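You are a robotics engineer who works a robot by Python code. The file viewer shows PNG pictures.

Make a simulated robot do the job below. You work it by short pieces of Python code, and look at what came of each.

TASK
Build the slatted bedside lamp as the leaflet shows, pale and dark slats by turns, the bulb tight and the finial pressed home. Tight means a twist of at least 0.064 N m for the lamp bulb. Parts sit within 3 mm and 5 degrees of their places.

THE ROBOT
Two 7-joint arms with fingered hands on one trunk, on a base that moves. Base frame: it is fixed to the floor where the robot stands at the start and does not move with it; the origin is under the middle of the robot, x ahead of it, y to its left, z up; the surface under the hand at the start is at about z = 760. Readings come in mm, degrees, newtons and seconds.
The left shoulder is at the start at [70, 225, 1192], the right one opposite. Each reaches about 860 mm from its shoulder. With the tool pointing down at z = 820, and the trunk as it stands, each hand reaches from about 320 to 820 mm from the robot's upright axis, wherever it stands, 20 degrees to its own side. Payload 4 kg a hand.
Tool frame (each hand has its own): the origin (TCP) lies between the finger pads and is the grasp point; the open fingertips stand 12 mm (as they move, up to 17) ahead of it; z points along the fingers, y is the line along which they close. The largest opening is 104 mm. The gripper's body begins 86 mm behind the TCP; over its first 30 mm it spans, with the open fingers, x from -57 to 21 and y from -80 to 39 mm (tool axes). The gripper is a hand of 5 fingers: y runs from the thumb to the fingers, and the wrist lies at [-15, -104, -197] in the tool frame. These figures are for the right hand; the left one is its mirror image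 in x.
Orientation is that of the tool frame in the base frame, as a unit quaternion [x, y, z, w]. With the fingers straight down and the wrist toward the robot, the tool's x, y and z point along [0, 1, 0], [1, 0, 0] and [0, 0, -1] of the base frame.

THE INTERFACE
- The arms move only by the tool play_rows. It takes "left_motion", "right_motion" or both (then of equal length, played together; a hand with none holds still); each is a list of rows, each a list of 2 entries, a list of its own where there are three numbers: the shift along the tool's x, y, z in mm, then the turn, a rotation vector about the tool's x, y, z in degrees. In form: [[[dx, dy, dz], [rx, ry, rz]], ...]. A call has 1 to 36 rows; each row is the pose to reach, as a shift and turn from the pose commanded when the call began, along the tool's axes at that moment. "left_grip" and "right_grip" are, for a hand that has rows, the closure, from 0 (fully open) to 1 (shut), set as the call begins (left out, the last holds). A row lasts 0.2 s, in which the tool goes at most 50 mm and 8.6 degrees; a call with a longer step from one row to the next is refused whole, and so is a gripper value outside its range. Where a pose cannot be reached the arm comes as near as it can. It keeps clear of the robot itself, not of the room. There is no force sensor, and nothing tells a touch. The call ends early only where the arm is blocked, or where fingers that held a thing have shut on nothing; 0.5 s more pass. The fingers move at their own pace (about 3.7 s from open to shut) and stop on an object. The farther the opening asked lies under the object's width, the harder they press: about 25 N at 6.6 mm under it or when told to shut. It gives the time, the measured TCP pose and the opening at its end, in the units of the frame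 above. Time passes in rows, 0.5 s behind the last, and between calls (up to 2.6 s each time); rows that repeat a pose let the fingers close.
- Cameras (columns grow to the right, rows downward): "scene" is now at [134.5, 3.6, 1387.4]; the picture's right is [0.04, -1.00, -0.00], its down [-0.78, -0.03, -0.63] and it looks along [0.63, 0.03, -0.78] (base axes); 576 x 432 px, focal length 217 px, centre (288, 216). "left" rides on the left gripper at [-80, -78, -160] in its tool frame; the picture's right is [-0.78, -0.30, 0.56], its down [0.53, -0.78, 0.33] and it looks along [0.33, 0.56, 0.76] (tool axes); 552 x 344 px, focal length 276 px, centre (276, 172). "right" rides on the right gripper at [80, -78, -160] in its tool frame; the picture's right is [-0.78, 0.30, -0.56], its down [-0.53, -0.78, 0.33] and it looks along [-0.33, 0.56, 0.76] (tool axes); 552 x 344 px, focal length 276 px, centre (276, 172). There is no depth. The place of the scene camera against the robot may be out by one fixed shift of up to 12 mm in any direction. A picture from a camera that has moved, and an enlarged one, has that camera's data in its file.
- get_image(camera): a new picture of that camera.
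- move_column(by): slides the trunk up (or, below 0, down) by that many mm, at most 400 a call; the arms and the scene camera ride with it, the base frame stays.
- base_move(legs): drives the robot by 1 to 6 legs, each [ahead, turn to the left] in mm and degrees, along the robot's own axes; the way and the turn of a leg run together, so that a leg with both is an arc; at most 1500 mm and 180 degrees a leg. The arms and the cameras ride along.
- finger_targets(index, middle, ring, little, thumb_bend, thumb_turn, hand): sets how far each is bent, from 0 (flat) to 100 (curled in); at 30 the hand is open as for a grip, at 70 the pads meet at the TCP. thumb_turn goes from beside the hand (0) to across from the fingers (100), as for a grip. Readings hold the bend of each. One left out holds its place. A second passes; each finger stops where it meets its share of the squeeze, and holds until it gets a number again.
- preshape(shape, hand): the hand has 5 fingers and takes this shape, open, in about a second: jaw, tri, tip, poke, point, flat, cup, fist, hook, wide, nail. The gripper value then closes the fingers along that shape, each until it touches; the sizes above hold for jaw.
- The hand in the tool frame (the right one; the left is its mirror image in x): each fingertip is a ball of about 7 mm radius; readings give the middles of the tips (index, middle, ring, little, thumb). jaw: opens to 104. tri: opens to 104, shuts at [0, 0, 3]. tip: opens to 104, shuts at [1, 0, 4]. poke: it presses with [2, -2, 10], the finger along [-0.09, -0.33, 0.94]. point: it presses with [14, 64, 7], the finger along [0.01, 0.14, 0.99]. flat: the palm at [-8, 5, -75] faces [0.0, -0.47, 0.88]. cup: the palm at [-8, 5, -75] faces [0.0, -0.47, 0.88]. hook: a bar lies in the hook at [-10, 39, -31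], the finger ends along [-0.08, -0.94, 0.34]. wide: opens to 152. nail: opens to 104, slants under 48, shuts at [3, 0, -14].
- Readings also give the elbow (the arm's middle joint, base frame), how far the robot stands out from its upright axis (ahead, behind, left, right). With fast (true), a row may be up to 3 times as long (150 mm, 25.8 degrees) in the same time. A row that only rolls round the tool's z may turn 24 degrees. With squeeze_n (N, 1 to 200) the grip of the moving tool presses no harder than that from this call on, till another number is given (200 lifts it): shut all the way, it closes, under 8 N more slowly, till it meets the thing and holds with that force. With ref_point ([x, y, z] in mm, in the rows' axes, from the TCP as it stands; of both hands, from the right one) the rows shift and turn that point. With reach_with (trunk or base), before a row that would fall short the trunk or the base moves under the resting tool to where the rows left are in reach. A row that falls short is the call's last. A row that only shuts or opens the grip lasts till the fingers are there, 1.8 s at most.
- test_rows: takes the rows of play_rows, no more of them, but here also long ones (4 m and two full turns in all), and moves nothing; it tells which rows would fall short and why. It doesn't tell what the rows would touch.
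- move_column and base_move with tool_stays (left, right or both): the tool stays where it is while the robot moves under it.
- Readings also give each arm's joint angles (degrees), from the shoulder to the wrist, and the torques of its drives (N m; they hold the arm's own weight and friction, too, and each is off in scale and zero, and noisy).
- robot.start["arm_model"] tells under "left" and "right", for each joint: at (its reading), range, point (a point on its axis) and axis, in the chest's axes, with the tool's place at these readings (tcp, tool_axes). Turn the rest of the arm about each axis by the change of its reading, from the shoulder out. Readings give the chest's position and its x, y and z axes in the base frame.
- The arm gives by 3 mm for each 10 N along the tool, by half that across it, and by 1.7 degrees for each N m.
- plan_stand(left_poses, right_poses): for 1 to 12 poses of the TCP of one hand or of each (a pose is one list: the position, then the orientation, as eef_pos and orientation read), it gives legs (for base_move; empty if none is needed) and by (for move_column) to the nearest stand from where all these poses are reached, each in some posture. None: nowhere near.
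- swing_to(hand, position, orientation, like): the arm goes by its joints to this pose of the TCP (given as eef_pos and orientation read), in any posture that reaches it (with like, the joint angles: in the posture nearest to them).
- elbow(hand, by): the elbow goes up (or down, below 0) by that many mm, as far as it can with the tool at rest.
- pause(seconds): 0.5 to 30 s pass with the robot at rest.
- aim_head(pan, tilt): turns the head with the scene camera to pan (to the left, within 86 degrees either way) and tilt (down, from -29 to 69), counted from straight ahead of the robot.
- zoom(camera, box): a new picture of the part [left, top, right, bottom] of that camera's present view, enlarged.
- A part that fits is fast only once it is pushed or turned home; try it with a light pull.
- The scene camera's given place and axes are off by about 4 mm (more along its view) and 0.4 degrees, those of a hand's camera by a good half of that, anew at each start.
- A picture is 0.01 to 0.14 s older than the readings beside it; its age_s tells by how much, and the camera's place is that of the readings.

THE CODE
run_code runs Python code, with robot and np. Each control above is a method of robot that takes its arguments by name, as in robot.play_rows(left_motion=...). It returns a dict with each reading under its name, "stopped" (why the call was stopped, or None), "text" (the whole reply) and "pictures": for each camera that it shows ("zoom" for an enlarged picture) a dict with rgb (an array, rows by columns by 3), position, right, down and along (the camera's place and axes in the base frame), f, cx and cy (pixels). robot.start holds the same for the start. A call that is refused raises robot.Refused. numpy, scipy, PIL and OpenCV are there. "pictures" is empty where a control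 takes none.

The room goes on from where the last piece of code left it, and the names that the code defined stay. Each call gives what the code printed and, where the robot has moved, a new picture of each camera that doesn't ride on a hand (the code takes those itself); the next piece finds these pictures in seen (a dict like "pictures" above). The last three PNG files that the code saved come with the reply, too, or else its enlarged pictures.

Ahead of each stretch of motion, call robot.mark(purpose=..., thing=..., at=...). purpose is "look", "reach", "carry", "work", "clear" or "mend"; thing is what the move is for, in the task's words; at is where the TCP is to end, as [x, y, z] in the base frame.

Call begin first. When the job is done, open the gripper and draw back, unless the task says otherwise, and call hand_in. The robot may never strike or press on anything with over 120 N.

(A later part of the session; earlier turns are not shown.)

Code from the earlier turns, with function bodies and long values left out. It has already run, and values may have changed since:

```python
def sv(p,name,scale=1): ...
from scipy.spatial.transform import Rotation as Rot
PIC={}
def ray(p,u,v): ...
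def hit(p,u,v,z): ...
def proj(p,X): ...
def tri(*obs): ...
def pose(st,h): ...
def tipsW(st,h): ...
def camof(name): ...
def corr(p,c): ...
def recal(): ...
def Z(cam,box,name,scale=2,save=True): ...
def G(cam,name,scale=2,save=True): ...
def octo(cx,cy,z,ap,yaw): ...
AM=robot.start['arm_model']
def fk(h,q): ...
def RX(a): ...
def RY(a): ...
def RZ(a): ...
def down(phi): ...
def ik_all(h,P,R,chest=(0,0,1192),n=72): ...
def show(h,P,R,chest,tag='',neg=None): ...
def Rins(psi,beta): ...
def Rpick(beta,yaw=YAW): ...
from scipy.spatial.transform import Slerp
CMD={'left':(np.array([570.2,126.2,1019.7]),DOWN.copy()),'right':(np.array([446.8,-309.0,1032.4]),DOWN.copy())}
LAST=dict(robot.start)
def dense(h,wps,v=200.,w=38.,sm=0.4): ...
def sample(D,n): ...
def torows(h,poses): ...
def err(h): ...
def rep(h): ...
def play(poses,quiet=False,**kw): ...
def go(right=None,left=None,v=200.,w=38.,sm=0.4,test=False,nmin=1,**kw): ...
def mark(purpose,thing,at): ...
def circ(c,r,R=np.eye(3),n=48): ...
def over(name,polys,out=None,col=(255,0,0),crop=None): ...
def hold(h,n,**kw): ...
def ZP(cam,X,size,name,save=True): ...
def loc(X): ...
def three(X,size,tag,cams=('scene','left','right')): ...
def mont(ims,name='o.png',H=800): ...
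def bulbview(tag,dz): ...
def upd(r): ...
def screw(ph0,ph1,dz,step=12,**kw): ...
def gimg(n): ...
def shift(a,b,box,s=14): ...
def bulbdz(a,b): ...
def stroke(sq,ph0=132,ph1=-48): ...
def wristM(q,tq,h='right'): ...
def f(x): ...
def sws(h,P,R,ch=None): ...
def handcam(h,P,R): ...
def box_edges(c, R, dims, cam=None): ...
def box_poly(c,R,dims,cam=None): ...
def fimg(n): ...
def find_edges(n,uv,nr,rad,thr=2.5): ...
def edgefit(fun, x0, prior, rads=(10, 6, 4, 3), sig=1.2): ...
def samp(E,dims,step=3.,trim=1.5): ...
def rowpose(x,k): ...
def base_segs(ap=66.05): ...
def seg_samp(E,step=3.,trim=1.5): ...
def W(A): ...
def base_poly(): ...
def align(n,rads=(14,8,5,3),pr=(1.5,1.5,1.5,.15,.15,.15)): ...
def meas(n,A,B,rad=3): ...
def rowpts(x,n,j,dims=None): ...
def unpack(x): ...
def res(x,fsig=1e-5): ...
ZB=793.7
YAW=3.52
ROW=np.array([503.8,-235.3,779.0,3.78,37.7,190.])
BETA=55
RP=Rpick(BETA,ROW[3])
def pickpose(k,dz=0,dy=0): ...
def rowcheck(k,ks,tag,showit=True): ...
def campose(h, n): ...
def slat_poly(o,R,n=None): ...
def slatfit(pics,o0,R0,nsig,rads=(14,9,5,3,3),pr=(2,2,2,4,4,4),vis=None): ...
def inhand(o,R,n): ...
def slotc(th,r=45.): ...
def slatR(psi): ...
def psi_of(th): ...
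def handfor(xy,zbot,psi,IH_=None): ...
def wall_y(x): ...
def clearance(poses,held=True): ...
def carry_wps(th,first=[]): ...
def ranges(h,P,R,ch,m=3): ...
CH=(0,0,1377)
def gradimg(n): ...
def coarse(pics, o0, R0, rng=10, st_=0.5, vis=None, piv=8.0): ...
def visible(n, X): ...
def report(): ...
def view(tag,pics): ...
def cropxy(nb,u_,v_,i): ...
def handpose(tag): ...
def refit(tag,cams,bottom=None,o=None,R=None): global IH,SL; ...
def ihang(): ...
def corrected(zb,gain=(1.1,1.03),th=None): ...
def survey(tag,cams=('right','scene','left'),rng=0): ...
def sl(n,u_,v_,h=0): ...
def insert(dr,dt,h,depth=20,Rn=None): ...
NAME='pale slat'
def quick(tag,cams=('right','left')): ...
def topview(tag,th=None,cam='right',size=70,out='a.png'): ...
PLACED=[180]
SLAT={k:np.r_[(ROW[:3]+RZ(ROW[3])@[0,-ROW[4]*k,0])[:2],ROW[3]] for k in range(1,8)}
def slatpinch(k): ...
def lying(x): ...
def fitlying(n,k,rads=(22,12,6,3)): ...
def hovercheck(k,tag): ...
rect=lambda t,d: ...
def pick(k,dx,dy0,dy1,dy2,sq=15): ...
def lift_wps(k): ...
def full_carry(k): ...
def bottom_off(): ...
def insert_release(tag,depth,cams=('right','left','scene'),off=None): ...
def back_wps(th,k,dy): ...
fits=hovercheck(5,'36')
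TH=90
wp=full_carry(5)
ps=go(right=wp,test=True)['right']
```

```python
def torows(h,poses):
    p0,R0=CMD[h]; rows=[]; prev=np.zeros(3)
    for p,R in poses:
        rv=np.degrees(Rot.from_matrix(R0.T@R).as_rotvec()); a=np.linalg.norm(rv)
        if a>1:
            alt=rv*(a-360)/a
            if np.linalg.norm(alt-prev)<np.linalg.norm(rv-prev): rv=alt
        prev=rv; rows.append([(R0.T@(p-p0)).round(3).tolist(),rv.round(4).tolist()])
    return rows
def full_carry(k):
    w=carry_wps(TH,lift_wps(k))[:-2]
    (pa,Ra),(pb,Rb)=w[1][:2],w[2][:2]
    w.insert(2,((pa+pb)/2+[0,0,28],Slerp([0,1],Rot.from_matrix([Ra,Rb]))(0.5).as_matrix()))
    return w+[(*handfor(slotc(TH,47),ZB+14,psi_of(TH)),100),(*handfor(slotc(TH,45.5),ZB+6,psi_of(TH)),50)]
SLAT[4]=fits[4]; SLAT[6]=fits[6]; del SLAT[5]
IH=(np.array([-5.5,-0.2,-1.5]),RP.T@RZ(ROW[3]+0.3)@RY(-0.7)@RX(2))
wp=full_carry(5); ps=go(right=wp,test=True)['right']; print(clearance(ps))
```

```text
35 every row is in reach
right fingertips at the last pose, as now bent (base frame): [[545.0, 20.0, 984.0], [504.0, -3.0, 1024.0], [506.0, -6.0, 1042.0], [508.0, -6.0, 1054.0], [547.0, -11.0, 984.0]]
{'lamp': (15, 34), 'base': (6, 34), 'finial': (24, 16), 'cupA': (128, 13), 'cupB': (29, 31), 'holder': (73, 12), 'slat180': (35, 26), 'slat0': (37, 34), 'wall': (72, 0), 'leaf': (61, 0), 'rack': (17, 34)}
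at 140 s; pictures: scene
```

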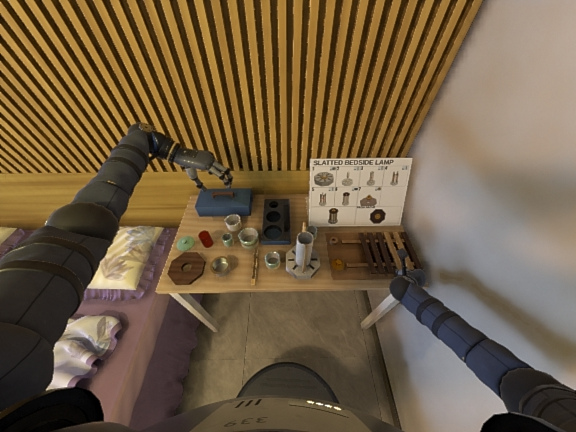

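```python
mark('carry',NAME,wp[-1][0])
go(right=wp); print(LAST['right_fingertips'])
survey('37',('right','left','scene'),6)
```

```text
right t 147.5 pos [543.3, 7.2, 985.7] err [-0.33  2.69  1.39] [-0.02  0.19 -0.18] w 16.4 
  q [64.2, 32.0, -107.2, 100.9, -17.8, -28.0, 24.1] elbow [330.3, -382.8, 1244.3] chest 1375.9 out 455.0 
  tq [15.44, 1.78, 6.35, 2.73, -0.69, -0.09, 0.13]
[[-0.3, 14.8, 3.9], [-8.7, -2.2, -59.1], [-24.9, -4.4, -65.0], [-37.2, -5.0, -71.2], [0.7, -15.3, 3.5]]
r37b [ 0.24 -0.38 -0.19 -0.01 -0.06  0.04] [51, 54]
l37b [ 1.53  0.35  0.02 -0.06 -0.03  0.04] [150, 154]
s37b [-0.32  0.12  1.11 -0.02  0.01 -0.01] [146, 160]
coarse [0. 1. 0.] 277
fit [-0.02  1.65  1.49  4.86 -0.02 -0.24] sd [0.18 0.18 0.16 0.17 0.03 0.05] n ['l', 'r', 's'] [-0.4   0.02 -0.05  0.07 -0.1  -0.15  0.31  0.06  0.2 ] [305, 387]
fit [ 0.03  0.26  0.09  0.02  0.02 -0.03] sd [0.16 0.15 0.14 0.09 0.02 0.03] n ['l', 'r', 's'] [-0.35  0.03 -0.07 -0.01 -0.05 -0.09  0.37  0.01  0.16] [595, 710]
top (rad,tan,z) [  1.46   2.26 197.3 ] bottom [ 2.17 -0.28  7.31] rot [-0.76 -0.25 -5.01] ih [-4.46 -2.04 -2.98]
droop,yaw,roll [0.32 0.07 6.88]
at 148 s; pictures: scene, a.png, b.png
```

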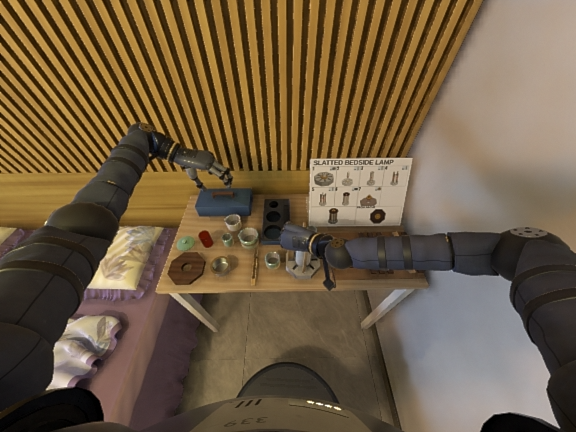

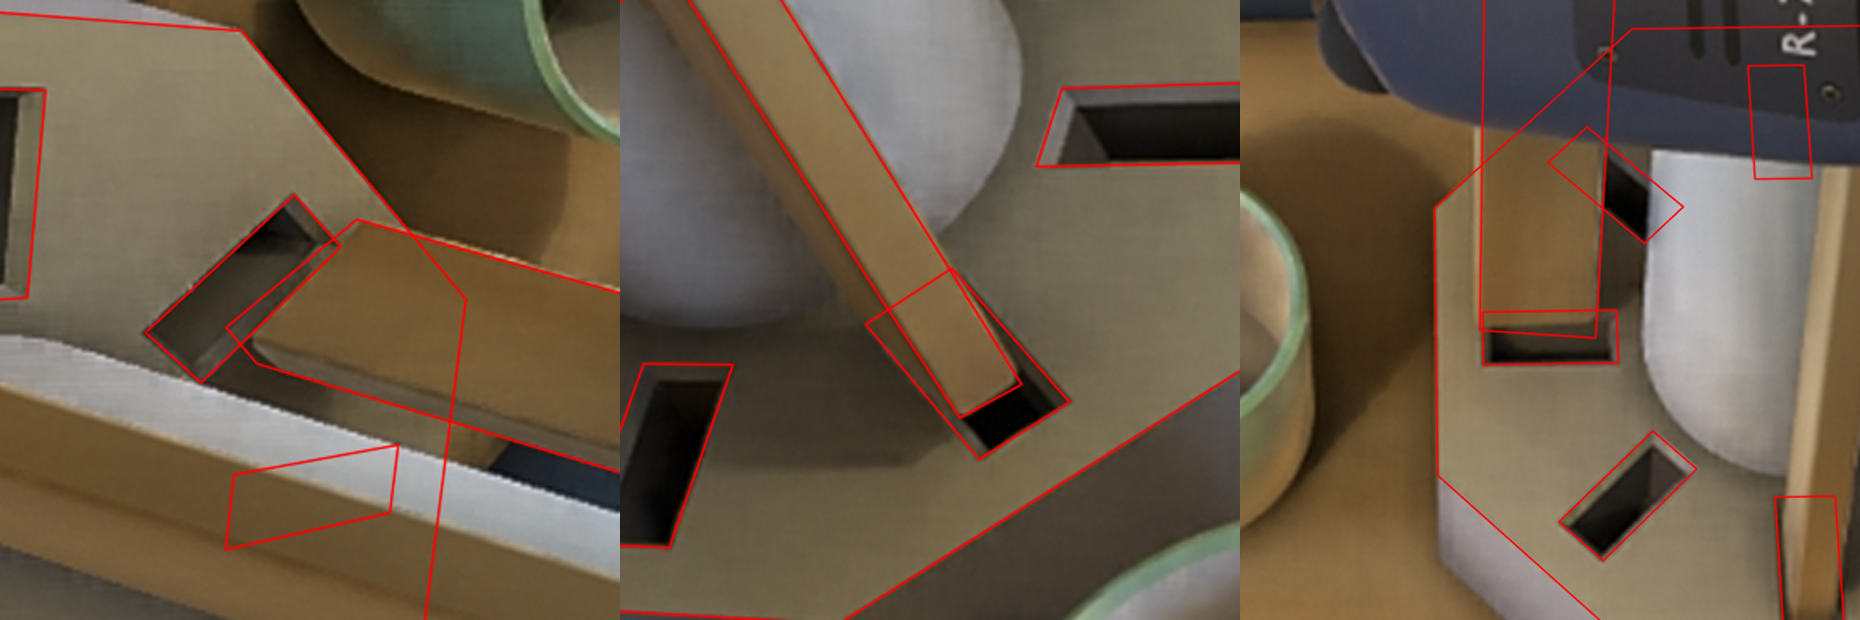

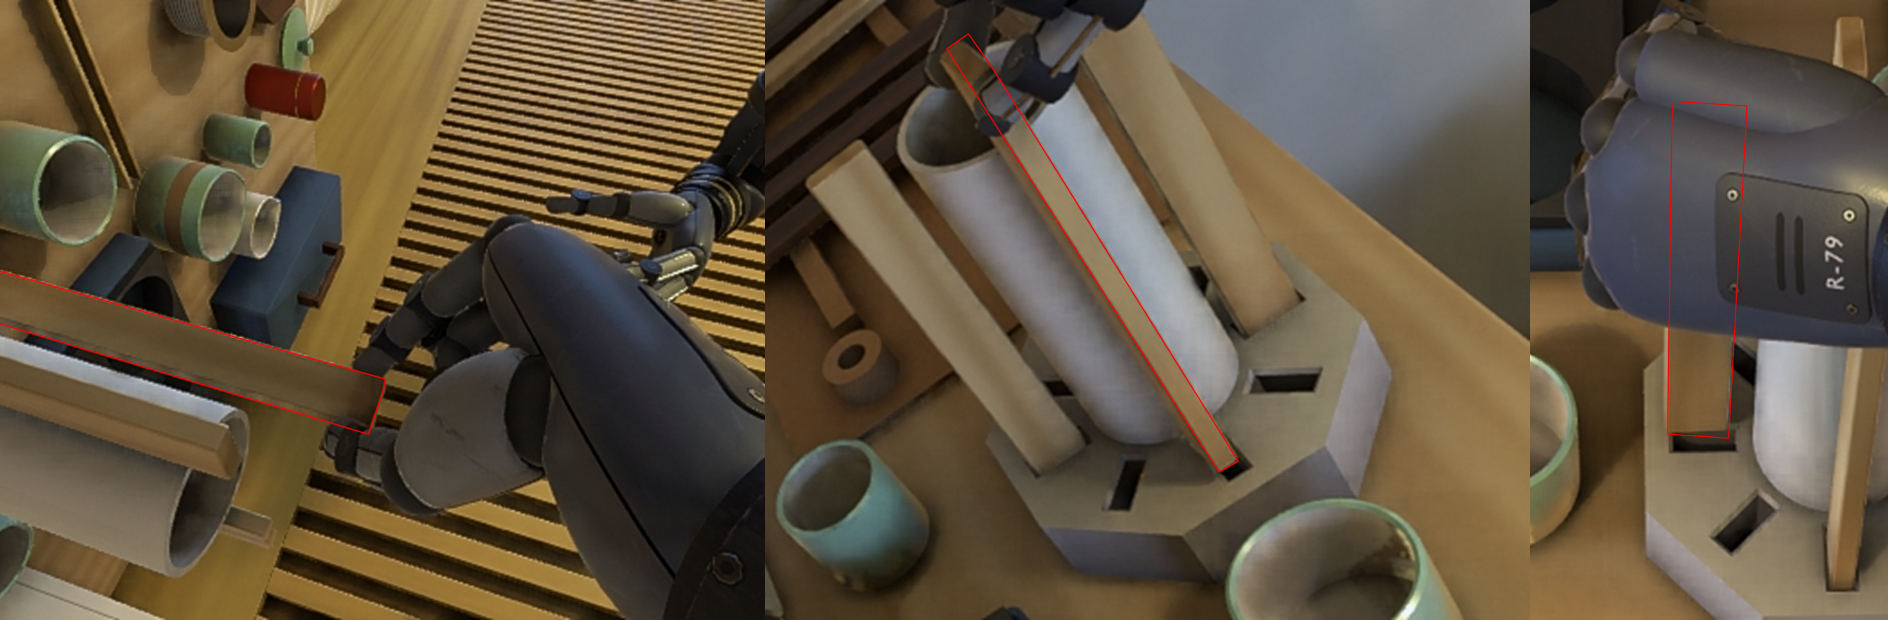

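```python
def rollfit(pics,o,R):
    SM={}
    for n in pics:
        s=np.sign((PIC[n]['position']-o)@R[:,2]); a=np.linspace(-8.5,8.5,30); A=np.c_[0*a+190,a,0*a+s*3.3]
        v=PIC[n]['position']-o; 
        if abs(v@R[:,2])<0.3*np.linalg.norm(v[:2]): continue
        m=visible(n,o+A@R.T)
        if m.sum()>12: SM[n]=A[m]
    if not SM: return 0.
    ns=list(SM)
    def fun(x): return {n:tuple(proj(n,o+R[:,2]*x[1+i]+(SM[n]+d)@(R@RX(x[0])).T) for d in (0,np.array([0,.5,0]))) for i,n in enumerate(ns)}
    x,sd_,q=edgefit(fun,np.zeros(1+len(ns)),lambda x:x/np.r_[3,np.ones(len(ns))],(8,5,3)); print('roll',x,[int(a) for a in q]); return x[0]
def refit(tag,cams,bottom=None,o=None,R=None):
    global IH,SL
    pics=[c+tag for c in cams]; p,Rh=handpose(tag); ns=dict(r=0.2,s=0.2,l=0.2); pr=(2,2,2,.01,4,4)
    if o is None:
        c=p+Rh@[1.2,0.3,3.5]; R=slatR(psi_of(TH)); d=np.array(bottom)-c; d/=np.linalg.norm(d)
        R=Rot.align_vectors([d],[R[:,0]])[0].as_matrix()@R; o=np.array(bottom)-190*d
    o,R=slatfit(pics,o,R,ns,rads=(12,7,3),vis=visible,pr=pr)
    R=R@RX(rollfit([n+'b' for n in pics],o,R))
    o,R=slatfit(pics+[n+'b' for n in pics],o,R,ns,rads=(6,3,3),vis=visible,pr=pr)
    IH=(Rh.T@(o-p),Rh.T@R); SL=(o,R); report(); view(tag,pics)
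refit('37','rls',o=SL[0],R=SL[1]@RX(-5)); print(ihang())
```

```text
fit [-0.76 -0.8  -1.41  0.   -0.2   0.14] sd [0.18 0.18 0.16 0.01 0.03 0.05] n ['l', 'r', 's'] [-0.53  0.14 -0.27  0.18  0.11  0.14  0.36 -0.25  0.14] [337, 402]
roll [-2.34 -0.47 -0.52] [60, 60]
fit [ 0.05  0.32 -0.04 -0.    0.14 -0.13] sd [0.17 0.15 0.14 0.01 0.02 0.03] n ['l', 'r', 's'] [-0.29  0.06 -0.1   0.08  0.26  0.05  0.21 -0.32  0.05] [528, 701]
top (rad,tan,z) [  1.93   0.8  198.03] bottom [ 2.61 -1.5   8.04] rot [-0.7  -0.19  2.33] ih [-5.89 -1.61 -2.18]
[ 0.25  0.07 -0.46]
at 148 s; pictures: a.png, b.png
```

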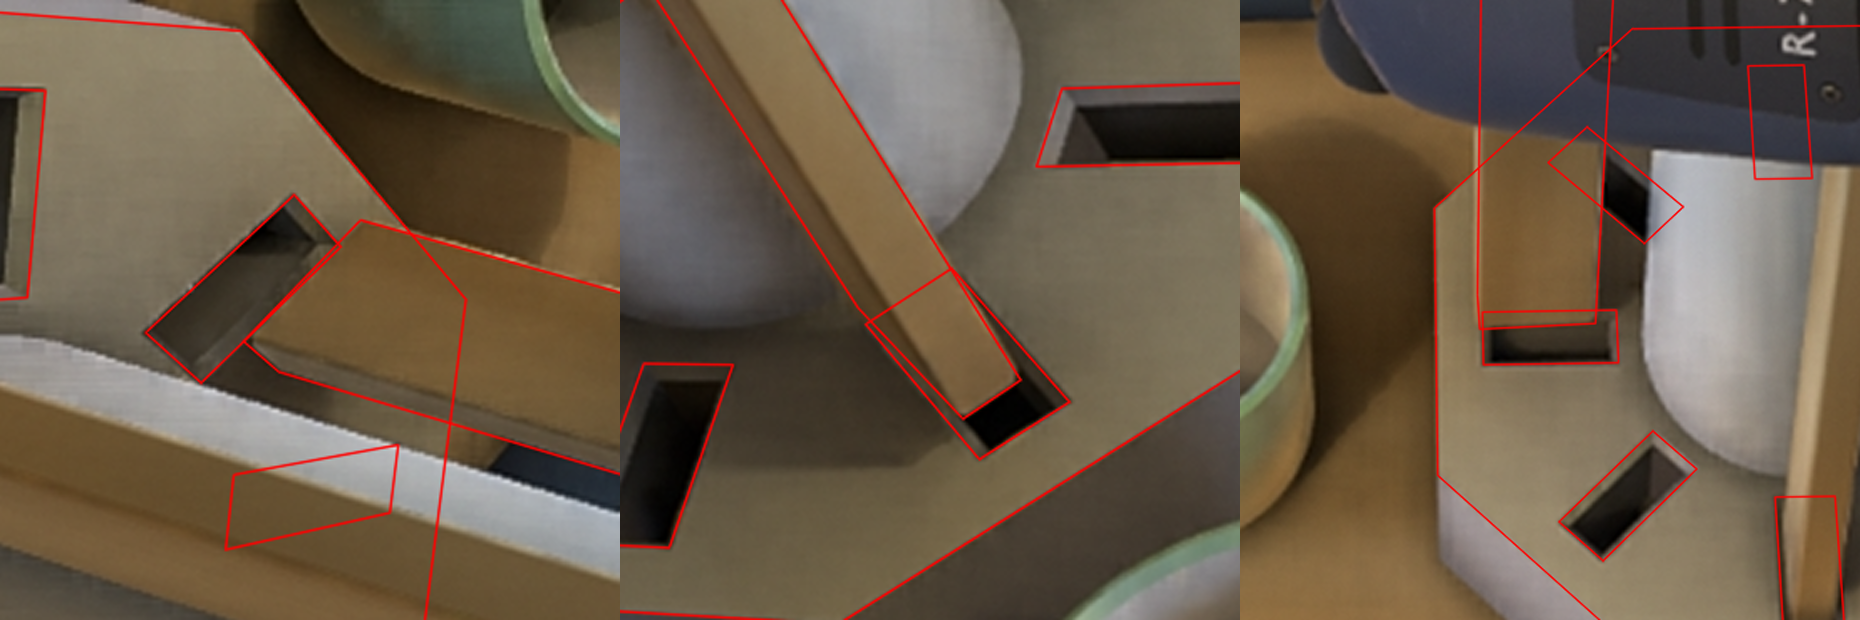

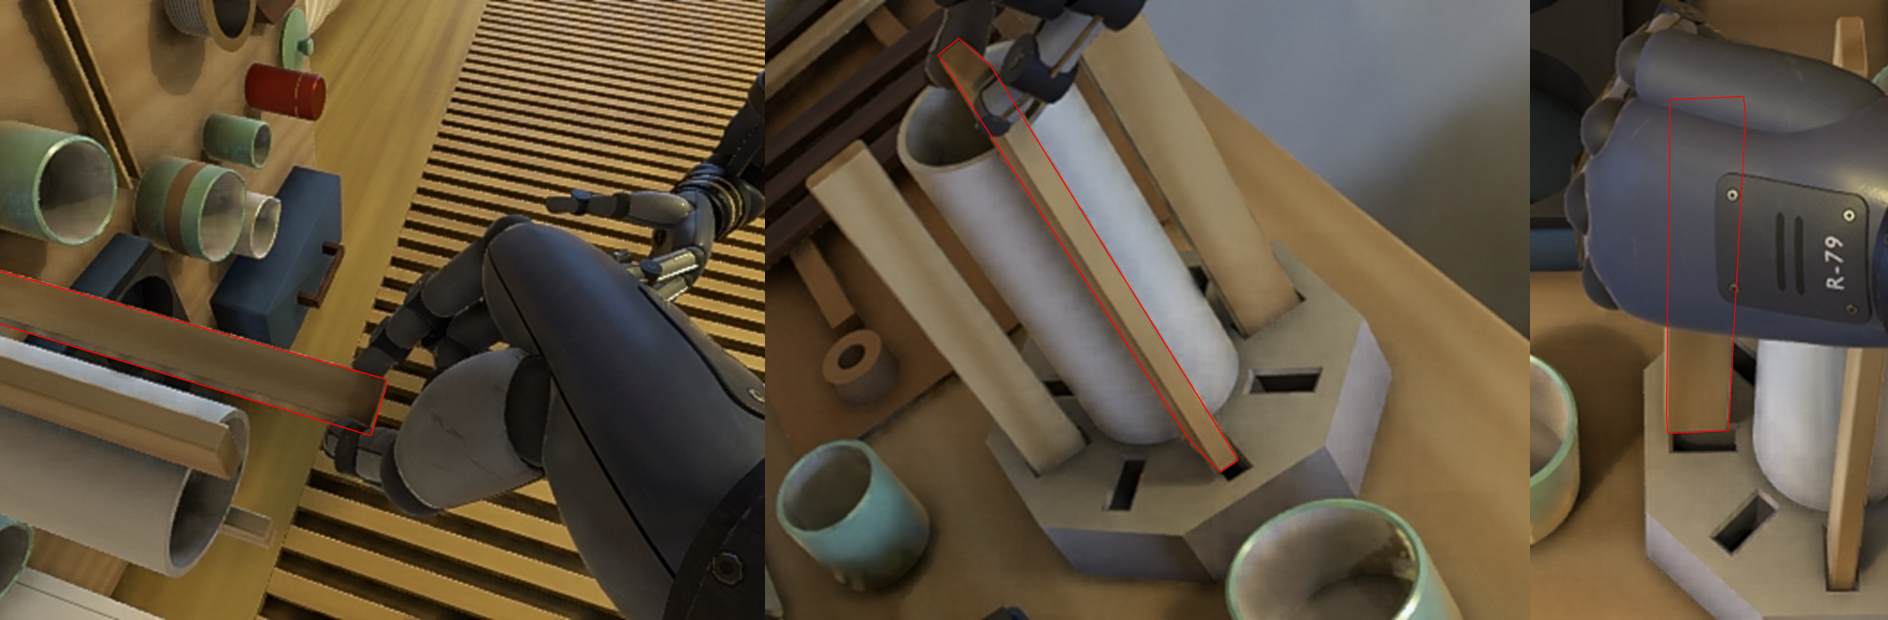

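```python
def place(tag,depth,cams=('right','left','scene')):
    P,Rh=corrected(3); mark('carry',NAME,P+[0,0,-3-depth])
    go(right=[(P,Rh,20),(P+[0,0,-1],None,5),(P+[0,0,-7],None,18),(P+[0,0,-3-depth],None,35)],w=8,sm=0.2); print(LAST['right_fingertips'])
    survey(tag,cams); b=bottom_off()
    if abs(b[0])<2 and abs(b[1])<2.5 and abs(b[2]+depth)<3: release(tag)
    else: print('NOT RELEASED')
def release(tag):
    mark('clear',NAME,CMD['right'][0]); hold('right',1,right_grip=0.74,quiet=True); print(LAST['right_fingertips']); topview(tag+'t',out='b.png'); PLACED.append(TH)
place('38',17)
```

```text
right t 149.6 pos [544.1, 3.4, 961.5] err [-0.31  0.75  2.2 ] [ 0.2   0.01 -0.06] w 16.4 
  q [59.9, 30.7, -105.3, 97.5, -20.5, -28.7, 25.2] elbow [322.3, -377.0, 1224.7] chest 1375.9 out 449.0 
  tq [15.42, 1.17, 6.06, 2.24, -0.68, 0.11, 0.12]
[[-0.3, 14.8, 3.9], [-8.7, -2.2, -59.1], [-24.9, -4.4, -65.0], [-37.2, -5.0, -71.2], [0.7, -15.3, 3.5]]
r38b [ 0.2   0.19  0.71  0.01 -0.02  0.03] [57, 62]
l38b [ 1.29  0.37  0.04 -0.06 -0.01  0.05] [152, 154]
s38b [-0.74  0.07  0.74 -0.02  0.02 -0.1 ] [134, 141]
fit [ 1.33 -1.61  0.7   0.   -0.48  0.15] sd [0.18 0.22 0.17 0.01 0.04 0.08] n ['l', 'r', 's'] [ 0.11 -0.11  0.12 -0.22  0.33 -0.18  0.1  -0.2   0.05] [210, 248]
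fit [0.13 0.19 0.43 0.   0.   0.08] sd [0.16 0.16 0.16 0.01 0.03 0.04] n ['l', 'r', 's'] [ 0.49 -0.18  0.07 -0.46  0.02 -0.02 -0.04  0.15 -0.06] [468, 546]
top (rad,tan,z) [ -0.39   0.34 172.43] bottom [ -0.65   1.15 -17.57] rot [0.24 0.08 0.01] ih [-4.04 -0.2  -2.28]
droop,yaw,roll [-0.22  0.31 -0.45]
[[0.1, 20.1, 3.8], [-7.3, -2.6, -52.9], [-25.2, -6.3, -58.7], [-36.8, -6.9, -64.3], [-0.3, -21.8, 2.2]]
at 151 s; pictures: scene, a.png, b.png
```

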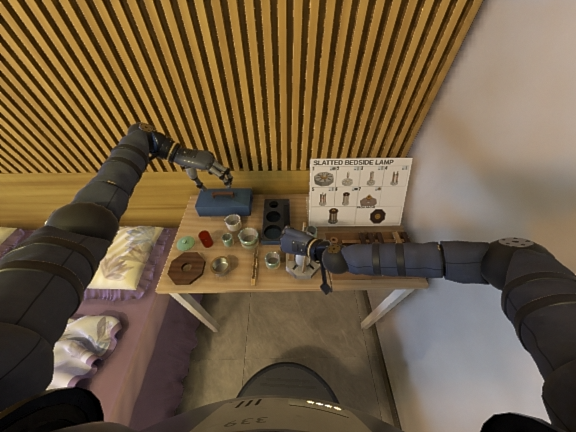

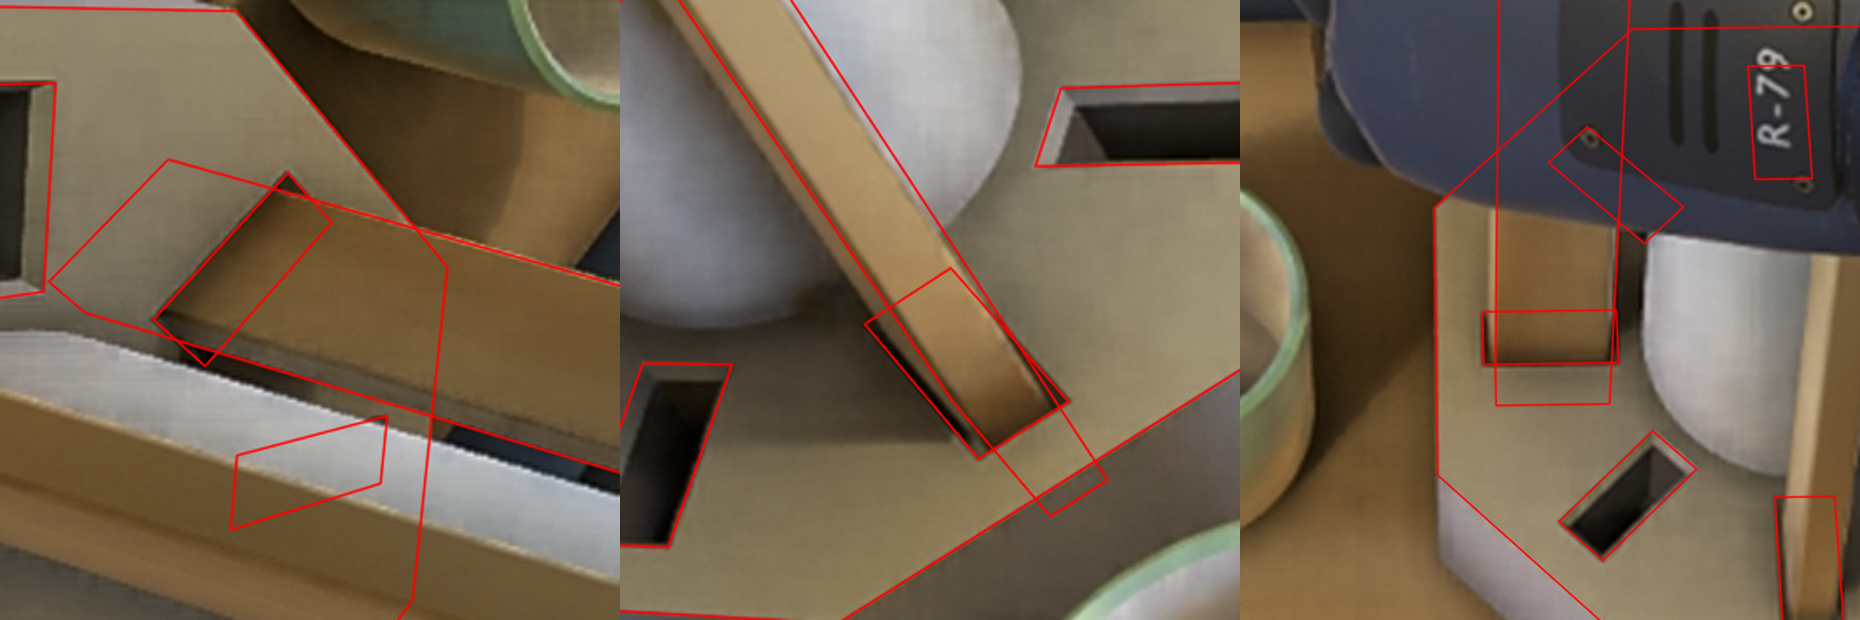

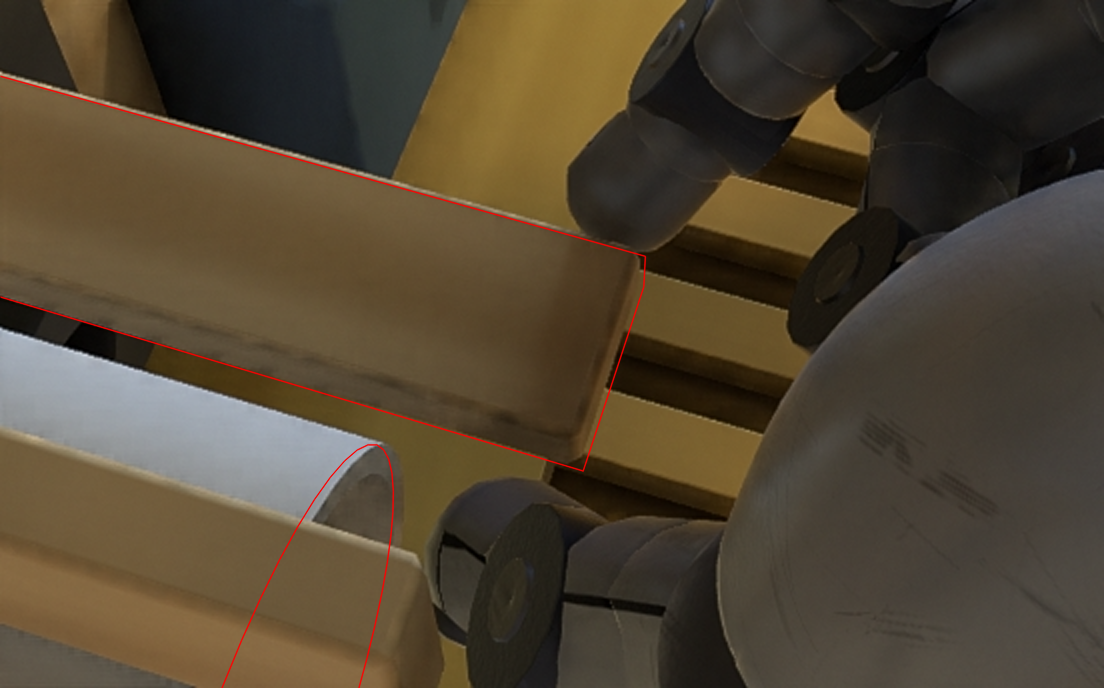

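```python
def simarm(h,q,poses,Wt=np.ones(7),k0=0,chest=None):
    ch=np.array(CH if chest is None else chest,float); q=np.array(q,float); rng=np.array(AM[h]['range']); out=[]
    for P,Rt in poses:
        for it in range(6):
            p,R,pts,axs=fk(h,q); e=np.r_[(P-ch-p)/1000,Rot.from_matrix(Rt@R.T).as_rotvec()]/(max(1,4-it))
            J=np.vstack([np.cross(axs,(p-pts)/1000).T,axs.T]); w=Wt.copy()
            for _ in range(3):
                Jw=J*w; dq=np.degrees(w*(Jw.T@np.linalg.solve(Jw@Jw.T+1e-6*np.eye(6),e))); bad=((q+dq>rng[:,1])&(dq>0))|((q+dq<rng[:,0])&(dq<0))
                if not bad.any(): break
                w[bad]=0
            q=q+dq
        out.append((q.copy(),fk(h,q)[2][3]+ch))
    return out
q_pick=[12.0,34.8,-42.2,67.7,-19.0,-55.2,152.0]
o_=simarm('right',q_pick,ps); print(o_[-1], 'actual [64.2, 32.0, -107.2, 100.9, -17.8, -28.0, 24.1]'); print([int(a[1][1]) for a in o_])
GD=8
wp=back_wps(90,6,3.5); ps2=go(right=wp,test=True)['right']; print(clearance(ps2,False))
o_=simarm('right',LAST['right_joint angles'],ps2); print(o_[-1]); print([int(a[1][1]) for a in o_])
```

```text
(array([  63.45,   32.23, -106.62,  100.51,  -18.5 ,  -27.4 ,   24.02]), array([ 326.16, -384.64, 1242.74])) actual [64.2, 32.0, -107.2, 100.9, -17.8, -28.0, 24.1]
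[-404, -416, -430, -439, -440, -440, -438, -436, -433, -429, -425, -420, -414, -407, -400, -392, -384, -375, -366, -358, -353, -355, -357, -360, -363, -365, -366, -366, -367, -370, -372, -376, -382, -384, -384]
32 every row is in reach
right fingertips at the last pose, as now bent (base frame): [[530.0, -478.0, 796.0], [489.0, -458.0, 837.0], [472.0, -455.0, 831.0], [458.0, -456.0, 831.0], [526.0, -436.0, 796.0]]
{'lamp': (10, 0), 'base': (161, 0), 'finial': (144, 18), 'cupA': (183, 0), 'cupB': (142, 0), 'holder': (210, 17), 'slat180': (17, 0), 'slat0': (31, 0), 'slat90': (0, 0), 'wall': (35, 31), 'leaf': (216, 31), 'rack': (4, 31)}
(array([ 18.15,  42.81, -54.22,  67.89, -10.94, -54.01, 157.85]), array([ 159.81, -437.25, 1140.27]))
[-378, -381, -386, -390, -391, -391, -390, -389, -387, -385, -383, -384, -391, -402, -411, -420, -428, -435, -441, -446, -451, -455, -458, -460, -462, -463, -463, -463, -459, -449, -440, -437]
at 151 s; pictures: scene
```

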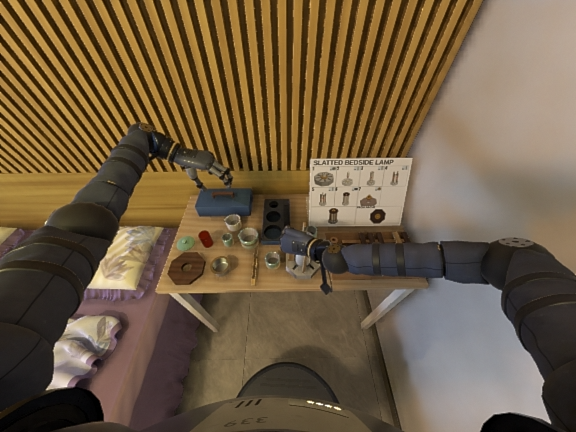

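```python
def back_wps(th,k,dy,Rp=None):
    Rp=RP if Rp is None else Rp
    p,Rh=CMD['right']; psi=psi_of(th); w=[(p+[0,0,30],None,120)]
    if psi<-80: w.append(([520,-170,1000],Rins(psi,BETA-22)))
    else: w.append(([520,-170,1000],Rins(-78,BETA-5)))
    if k>=5: w+=[([520,-330,872],Slerp([0,1],Rot.from_matrix([w[-1][1],Rp]))(0.75).as_matrix()),(pickpose(k,36,dy+12),Rp)]
    else: w.append((pickpose(k,70,dy+12),Rp))
    w.append((pickpose(k,16,dy),Rp,130)); return w
def check(wp,held):
    ps=go(right=wp,test=True)['right']; c=clearance(ps,held); print(c); o_=simarm('right',LAST['right_joint angles'],ps)
    e=min(a[1][1] for a in o_); print('end',o_[-1][0].round(),o_[-1][1].round(),'elbow min',round(e),'min |q6|',round(min(abs(a[0][5]) for a in o_)),'q7 max',round(max(a[0][6] for a in o_))); return e
wp=back_wps(90,6,2.5); e=check(wp,False)
if e>-452:
    mark('reach',NAME,pickpose(6)); go(right=wp); print(LAST['right_fingertips']); fits=hovercheck(6,'39')
```

```text
31 every row is in reach
right fingertips at the last pose, as now bent (base frame): [[530.0, -479.0, 796.0], [489.0, -459.0, 837.0], [472.0, -456.0, 831.0], [458.0, -457.0, 831.0], [526.0, -437.0, 796.0]]
{'lamp': (10, 0), 'base': (161, 0), 'finial': (114, 22), 'cupA': (183, 0), 'cupB': (142, 0), 'holder': (191, 22), 'slat180': (17, 0), 'slat0': (31, 0), 'slat90': (0, 0), 'wall': (34, 30), 'leaf': (216, 30), 'rack': (4, 30)}
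end [ 16.  41. -49.  68. -13. -53. 155.] [ 152. -431. 1132.] elbow min -439 min |q6| 29 q7 max 155
right t 157.5 pos [525.9, -458.3, 798.9] err [-0.36  1.47  1.45] [0.21 0.06 0.13] w 25.3 
  q [16.3, 42.2, -50.4, 68.6, -11.7, -53.8, 155.3] elbow [152.7, -434.7, 1135.0] chest 1376.1 out 513.0 
  tq [10.86, 9.96, 3.95, 2.6, -0.91, -0.29, 0.03]
[[0.4, 21.0, 4.2], [-8.8, -4.1, -47.4], [-24.6, -7.1, -55.6], [-36.1, -8.6, -61.7], [-0.3, -21.8, 2.2]]
slat 6 [ 519.93 -464.64    5.96] [-0.62 -1.68 -0.02] [69, 109]
slat 7 [ 522.87 -497.82    4.05] [1.67 0.81 0.27] [95, 104]
 index [  8.63 -15.38  16.61] thumb [ 8.32 27.44 18.  ] pose-cmd [-0.36  1.47  1.45] neighbours {7: [-0.5, -33.3]}
at 158 s; pictures: scene, o.png
```

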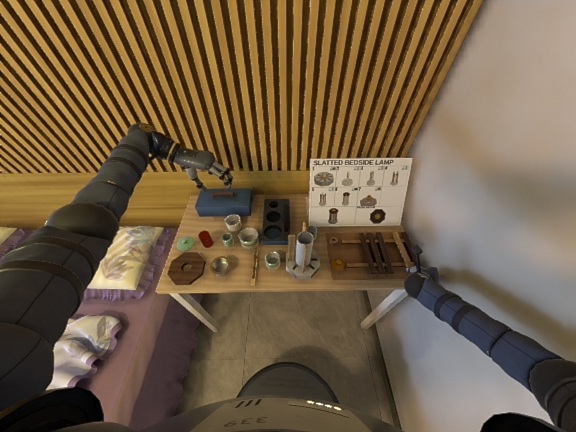

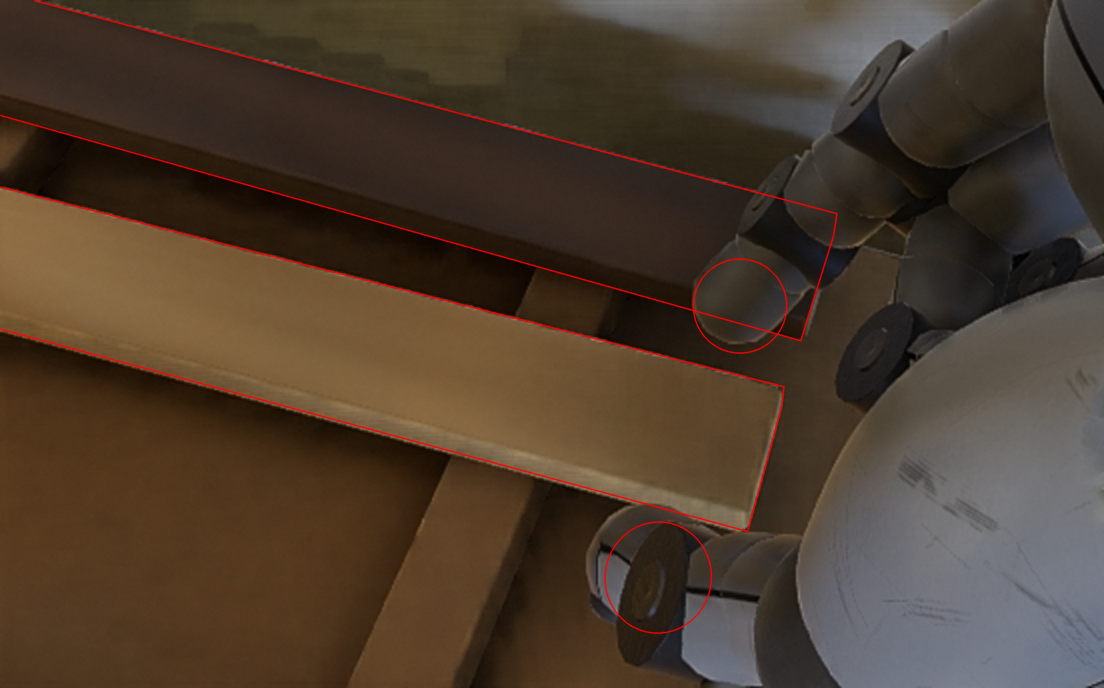

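```python
for j in fits: SLAT[j]=fits[j]
pick(6,-0.5,0.3,3.8,0.8)
SLAT[6]=SLAT[6]+[0,4.5,0]; fits=hovercheck(6,'40')
TH=270; IHN=(np.array([-4.5,-0.8,-1.5]),RP.T@RZ(ROW[3]+0.1)@RY(-0.3)@RX(0.5)); IH=IHN
def lift_wps(k):
    p,Rh=CMD['right']
    if k>=5: return [(p+[0,3,32],None,150),(p+[0,70,80],RY(8)@Rh)]
    return [(p+[0,0,45],None,150),(p+[0,6,95],RY(12)@Rh)]
wp=full_carry(6); e=check(wp,True)
```

```text
right t 159.7 pos [525.6, -457.7, 782.2] err [-0.11  1.3   0.75] [-0.05  0.05  0.17] w 16.3 
  q [16.5, 39.8, -50.4, 64.2, -13.8, -51.6, 156.5] elbow [159.1, -428.0, 1126.2] chest 1376.1 out 505.0 
  tq [10.38, 9.41, 3.53, 2.21, -0.84, -0.31, 0.08]
[[-0.4, 14.9, 4.4], [-9.3, -2.9, -50.6], [-25.8, -6.1, -59.3], [-36.4, -7.5, -66.6], [0.1, -16.2, 2.5]]
slat 6 [ 518.33 -459.65    4.82] [-1.6   0.49 -1.14] [78, 106]
slat 7 [ 522.97 -500.      5.3 ] [ 0.1  -2.18  1.25] [99, 103]
 index [  9.38 -13.6   -0.66] thumb [ 9.14 17.51  1.22] pose-cmd [-0.11  1.3   0.75] neighbours {7: [1.2, -40.6]}
35 every row is in reach
right fingertips at the last pose, as now bent (base frame): [[552.0, -70.0, 984.0], [513.0, -91.0, 1023.0], [516.0, -94.0, 1041.0], [516.0, -94.0, 1054.0], [553.0, -101.0, 985.0]]
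{'lamp': (16, 34), 'base': (6, 34), 'finial': (22, 17), 'cupA': (104, 32), 'cupB': (134, 34), 'holder': (59, 13), 'slat180': (32, 34), 'slat0': (37, 34), 'slat90': (54, 34), 'wall': (35, 0), 'leaf': (59, 0), 'rack': (17, 34)}
end [  62.   45. -105.  103.  -25.  -19.   27.] [ 285. -446. 1259.] elbow min -471 min |q6| 16 q7 max 156
at 160 s; pictures: scene, o.png
```

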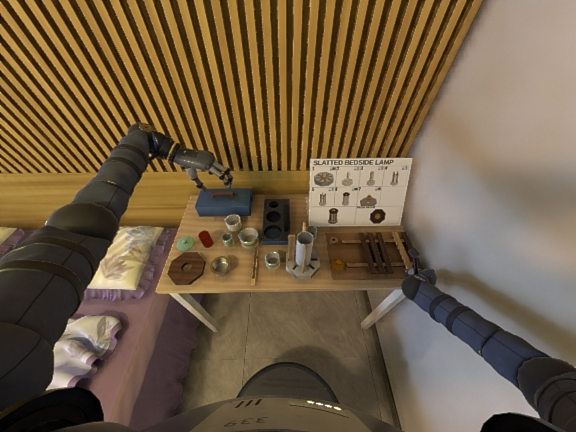

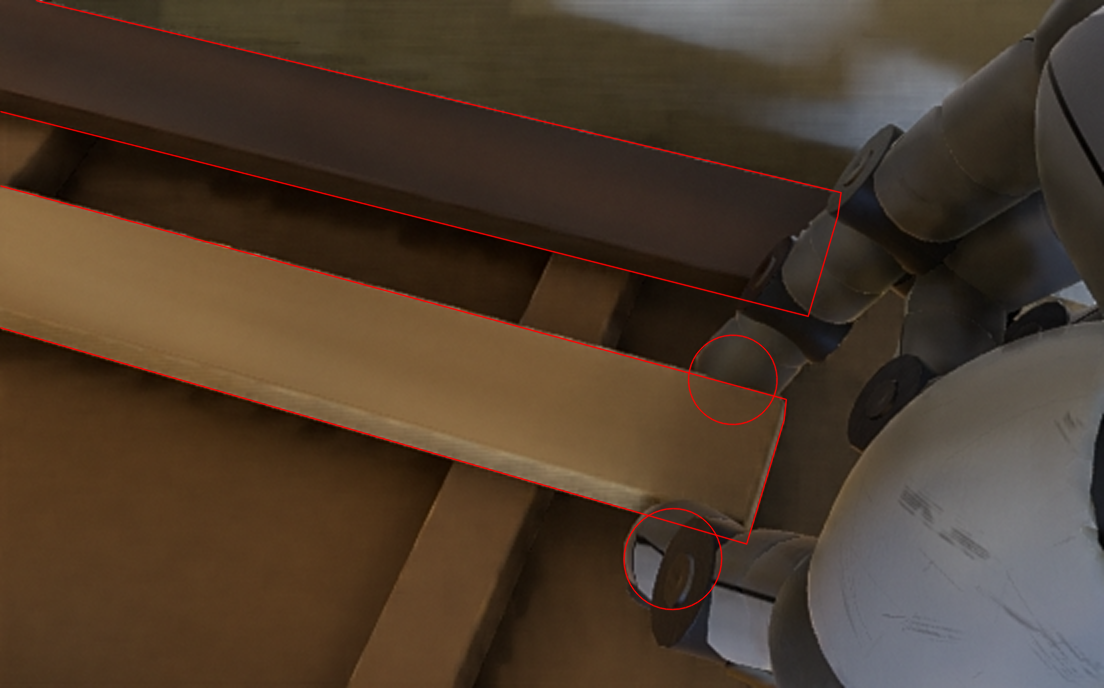

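```python
SLAT[7]=fits[7]; del SLAT[6]
def poses_of(wp):
    D=dense('right',wp); return sample(D,int(np.ceil((len(D)-2)*0.05)))
for th in (270,45,135,225,315):
    TH=th; ps=poses_of(full_carry(6)); print(th,len(ps))
    for t in ik_all('right',*CMD['right'],CH,24):
        if t[2][5]<0 and -1<t[0]<50:
            o_=simarm('right',t[2],ps); print('  ',t[0],t[3].round(),'->',o_[-1][0].round(),o_[-1][1].round(),'min',round(min(a[1][1] for a in o_)),'q6',round(min(abs(a[0][5]) for a in o_)),round(max(abs(a[0][5]) for a in o_)),'dq',np.abs(np.diff([a[0] for a in o_],axis=0)).max().round())
TH=270
```

```text
270 35
   0.0 [ 129. -250. 1053.] -> [ 34.  44. -67. 103.  26. -19. -43.] [ 216. -440. 1173.] min -463 q6 18 74 dq 10.0
   15.0 [ 118. -288. 1056.] -> [ 40.  45. -74. 103.  16. -18. -29.] [ 231. -446. 1191.] min -469 q6 16 81 dq 9.0
   30.0 [ 114. -326. 1065.] -> [ 45.  46. -81. 103.   7. -17. -16.] [ 243. -449. 1206.] min -471 q6 15 86 dq 9.0
   45.0 [ 119. -362. 1080.] -> [ 50.  46. -88. 103.  -3. -17.  -3.] [ 255. -450. 1221.] min -473 q6 15 90 dq 9.0
45 31
   0.0 [ 129. -250. 1053.] -> [ 18.  -0. -47.  89. -36. -59. -11.] [ 184. -210. 1067.] min -250 q6 33 78 dq 8.0
   15.0 [ 118. -288. 1056.] -> [ 26.   6. -58.  89. -30. -65.  -1.] [ 224. -243. 1085.] min -288 q6 38 86 dq 9.0
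   30.0 [ 114. -326. 1065.] -> [ 34.  10. -69.  89. -25. -69.   8.] [ 258. -263. 1108.] min -330 q6 42 91 dq 9.0
   45.0 [ 119. -362. 1080.] -> [ 41.  12. -78.  89. -19. -72.  16.] [ 289. -275. 1134.] min -371 q6 46 95 dq 9.0
135 40
   0.0 [ 129. -250. 1053.] -> [  91.   21. -147.   85.   46.   38.  -37.] [ 382. -334. 1365.] min -455 q6 8 82 dq 29.0
   15.0 [ 118. -288. 1056.] -> [  87.   26. -138.   85.   32.   34.  -29.] [ 371. -358. 1346.] min -457 q6 5 92 dq 16.0
   30.0 [ 114. -326. 1065.] -> [  82.   30. -129.   85.   17.   31.  -18.] [ 358. -377. 1324.] min -458 q6 4 100 dq 12.0
   45.0 [ 119. -362. 1080.] -> [  77.   33. -121.   85.    2.   30.   -7.] [ 346. -391. 1303.] min -457 q6 4 105 dq 11.0
225 29
   0.0 [ 129. -250. 1053.] -> [  8.  12. -46. 107. -34. -61. -13.] [ 126. -277. 1056.] min -302 q6 33 78 dq 8.0
   15.0 [ 118. -288. 1056.] -> [ 16.  18. -57. 107. -31. -67.  -2.] [ 170. -314. 1075.] min -341 q6 38 87 dq 9.0
   30.0 [ 114. -326. 1065.] -> [ 25.  23. -67. 107. -27. -72.   7.] [ 210. -337. 1099.] min -365 q6 42 94 dq 9.0
   45.0 [ 119. -362. 1080.] -> [ 34.  26. -78. 107. -23. -76.  16.] [ 246. -349. 1127.] min -381 q6 46 99 dq 9.0
315 40
   0.0 [ 129. -250. 1053.] -> [  87.   23. -146.   66.   33.   51.  -23.] [ 377. -343. 1346.] min -472 q6 3 70 dq 32.0
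   15.0 [ 118. -288. 1056.] -> [  84.   26. -138.   66.   23.   49.  -18.] [ 369. -358. 1333.] min -474 q6 2 76 dq 22.0
   30.0 [ 114. -326. 1065.] -> [  81.   29. -129.   66.   12.   48.  -12.] [ 359. -373. 1317.] min -475 q6 2 82 dq 16.0
   45.0 [ 119. -362. 1080.] -> [  77.   32. -120.   66.    1.   47.   -6.] [ 349. -384. 1300.] min -475 q6 2 87 dq 11.0
at 160 s; pictures: none, as the robot has not moved
```

```python
for chz in (1262,1200):
  for th in (270,45,135,225,315):
    TH=th; ps=poses_of(full_carry(6)); print(chz,th,len(ps))
    for t in ik_all('right',*CMD['right'],(0,0,chz),12):
        if t[2][5]<0 and -1<t[0]<65:
            o_=simarm('right',t[2],ps,chest=(0,0,chz)); print('  ',t[0],t[3].round(),'->',o_[-1][0].round(),o_[-1][1].round(),'min',round(min(a[1][1] for a in o_)),'q6',round(min(abs(a[0][5]) for a in o_)),round(max(abs(a[0][5]) for a in o_)),'dq',np.abs(np.diff([a[0] for a in o_],axis=0)).max().round())
TH=270
```

```text
1262 270 35
   0.0 [ 108. -241.  934.] -> [ 30.  42. -45. 117.  43. -41. -58.] [ 209. -435. 1048.] min -460 q6 40 93 dq 11.0
   30.0 [  84. -346.  955.] -> [ 49.  50. -71. 117.  33. -31. -35.] [ 245. -467. 1121.] min -490 q6 28 102 dq 9.0
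   60.0 [ 102. -438. 1012.] -> [ 65.  52. -89. 117.  22. -26. -16.] [ 267. -473. 1169.] min -495 q6 23 106 dq 10.0
1262 45 31
   0.0 [ 108. -241.  934.] -> [ 28.   1. -49. 103. -24. -78. -19.] [ 237. -218.  977.] min -249 q6 52 96 dq 8.0
   30.0 [  84. -346.  955.] -> [ 45.  12. -69. 103. -12. -84.   2.] [ 308. -274. 1038.] min -351 q6 60 106 dq 9.0
   60.0 [ 102. -438. 1012.] -> [ 59.  15. -84. 103.  -2. -86.  16.] [ 349. -291. 1098.] min -445 q6 65 110 dq 9.0
1262 135 40
   0.0 [ 108. -241.  934.] -> [  44.   37.  -53.   98.  104.  -56. -124.] [ 268. -409. 1072.] min -444 q6 43 103 dq 15.0
   30.0 [  84. -346.  955.] -> [  60.   43.  -77.   98.  121.  -42. -132.] [ 294. -435. 1140.] min -470 q6 23 115 dq 25.0
   60.0 [ 102. -438. 1012.] -> [  60.   43.  -77.   98.  121.  -43. -132.] [ 294. -434. 1140.] min -470 q6 23 115 dq 25.0
1262 225 29
   0.0 [ 108. -241.  934.] -> [ 19.  12. -47. 121. -24. -81. -21.] [ 187. -281.  958.] min -301 q6 52 99 dq 8.0
   30.0 [  84. -346.  955.] -> [ 38.  24. -68. 121. -14. -89.   1.] [ 267. -343. 1025.] min -369 q6 60 111 dq 9.0
   60.0 [ 102. -438. 1012.] -> [ 55.  28. -85. 121.  -6. -91.  17.] [ 317. -361. 1090.] min -445 q6 65 115 dq 9.0
1262 315 40
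   0.0 [ 108. -241.  934.] -> [  47.   34.  -47.   81.  111.  -68. -136.] [ 285. -399. 1081.] min -468 q6 37 89 dq 17.0
   30.0 [  84. -346.  955.] -> [  60.   41.  -70.   81.  128.  -57. -143.] [ 300. -426. 1137.] min -493 q6 18 98 dq 30.0
   60.0 [ 102. -438. 1012.] -> [ 104.   29. -145.   81.   28.   48.  -13.] [ 360. -373. 1317.] min -496 q6 2 103 dq 25.0
1200 270 35
   0.0 [ 114. -244.  873.] -> [ 31.  37. -35. 122.  47. -55. -60.] [ 222. -415.  977.] min -439 q6 54 104 dq 10.0
   30.0 [  85. -358.  898.] -> [ 51.  50. -62. 122.  44. -40. -40.] [ 251. -468. 1067.] min -491 q6 38 110 dq 9.0
   60.0 [  99. -456.  966.] -> [ 68.  54. -81. 122.  38. -32. -26.] [ 266. -479. 1122.] min -500 q6 30 113 dq 10.0
1200 45 31
   0.0 [ 114. -244.  873.] -> [ 36.   1. -50. 107. -18. -87. -20.] [ 276. -218.  942.] min -261 q6 62 105 dq 8.0
   30.0 [  85. -358.  898.] -> [ 54.  12. -68. 107.  -4. -91.   1.] [ 337. -273. 1012.] min -365 q6 69 114 dq 9.0
   60.0 [  99. -456.  966.] -> [ 58.  13. -73. 107.  -1. -92.   5.] [ 349. -281. 1032.] min -461 q6 73 115 dq 15.0
1200 135 40
   0.0 [ 114. -244.  873.] -> [  38.   27.  -32.  103.   92.  -74. -113.] [ 268. -365.  975.] min -384 q6 62 115 dq 11.0
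   30.0 [  85. -358.  898.] -> [  38.   27.  -33.  103.   93.  -74. -113.] [ 268. -365.  976.] min -385 q6 66 115 dq 11.0
   60.0 [  99. -456.  966.] -> [  38.   27.  -33.  103.   93.  -74. -113.] [ 268. -366.  976.] min -461 q6 66 115 dq 22.0
1200 225 29
   0.0 [ 114. -244.  873.] -> [ 28.  12. -48. 126. -17. -92. -23.] [ 236. -277.  919.] min -295 q6 62 111 dq 8.0
   30.0 [  85. -358.  898.] -> [ 35.  17. -54. 126. -13. -95. -14.] [ 262. -305.  943.] min -380 q6 70 115 dq 9.0
   60.0 [  99. -456.  966.] -> [ 35.  17. -55. 126. -13. -95. -14.] [ 263. -305.  944.] min -461 q6 73 115 dq 15.0
1200 315 40
   0.0 [ 114. -244.  873.] -> [  47.   31.  -35.   85.  104.  -77. -126.] [ 293. -385. 1016.] min -445 q6 53 100 dq 13.0
   30.0 [  85. -358.  898.] -> [  59.   40.  -57.   85.  120.  -64. -132.] [ 300. -424. 1072.] min -493 q6 33 107 dq 20.0
   60.0 [  99. -456.  966.] -> [  69.   43.  -73.   85.  132.  -57. -138.] [ 307. -438. 1113.] min -502 q6 21 110 dq 27.0
at 160 s; pictures: none, as the robot has not moved
```

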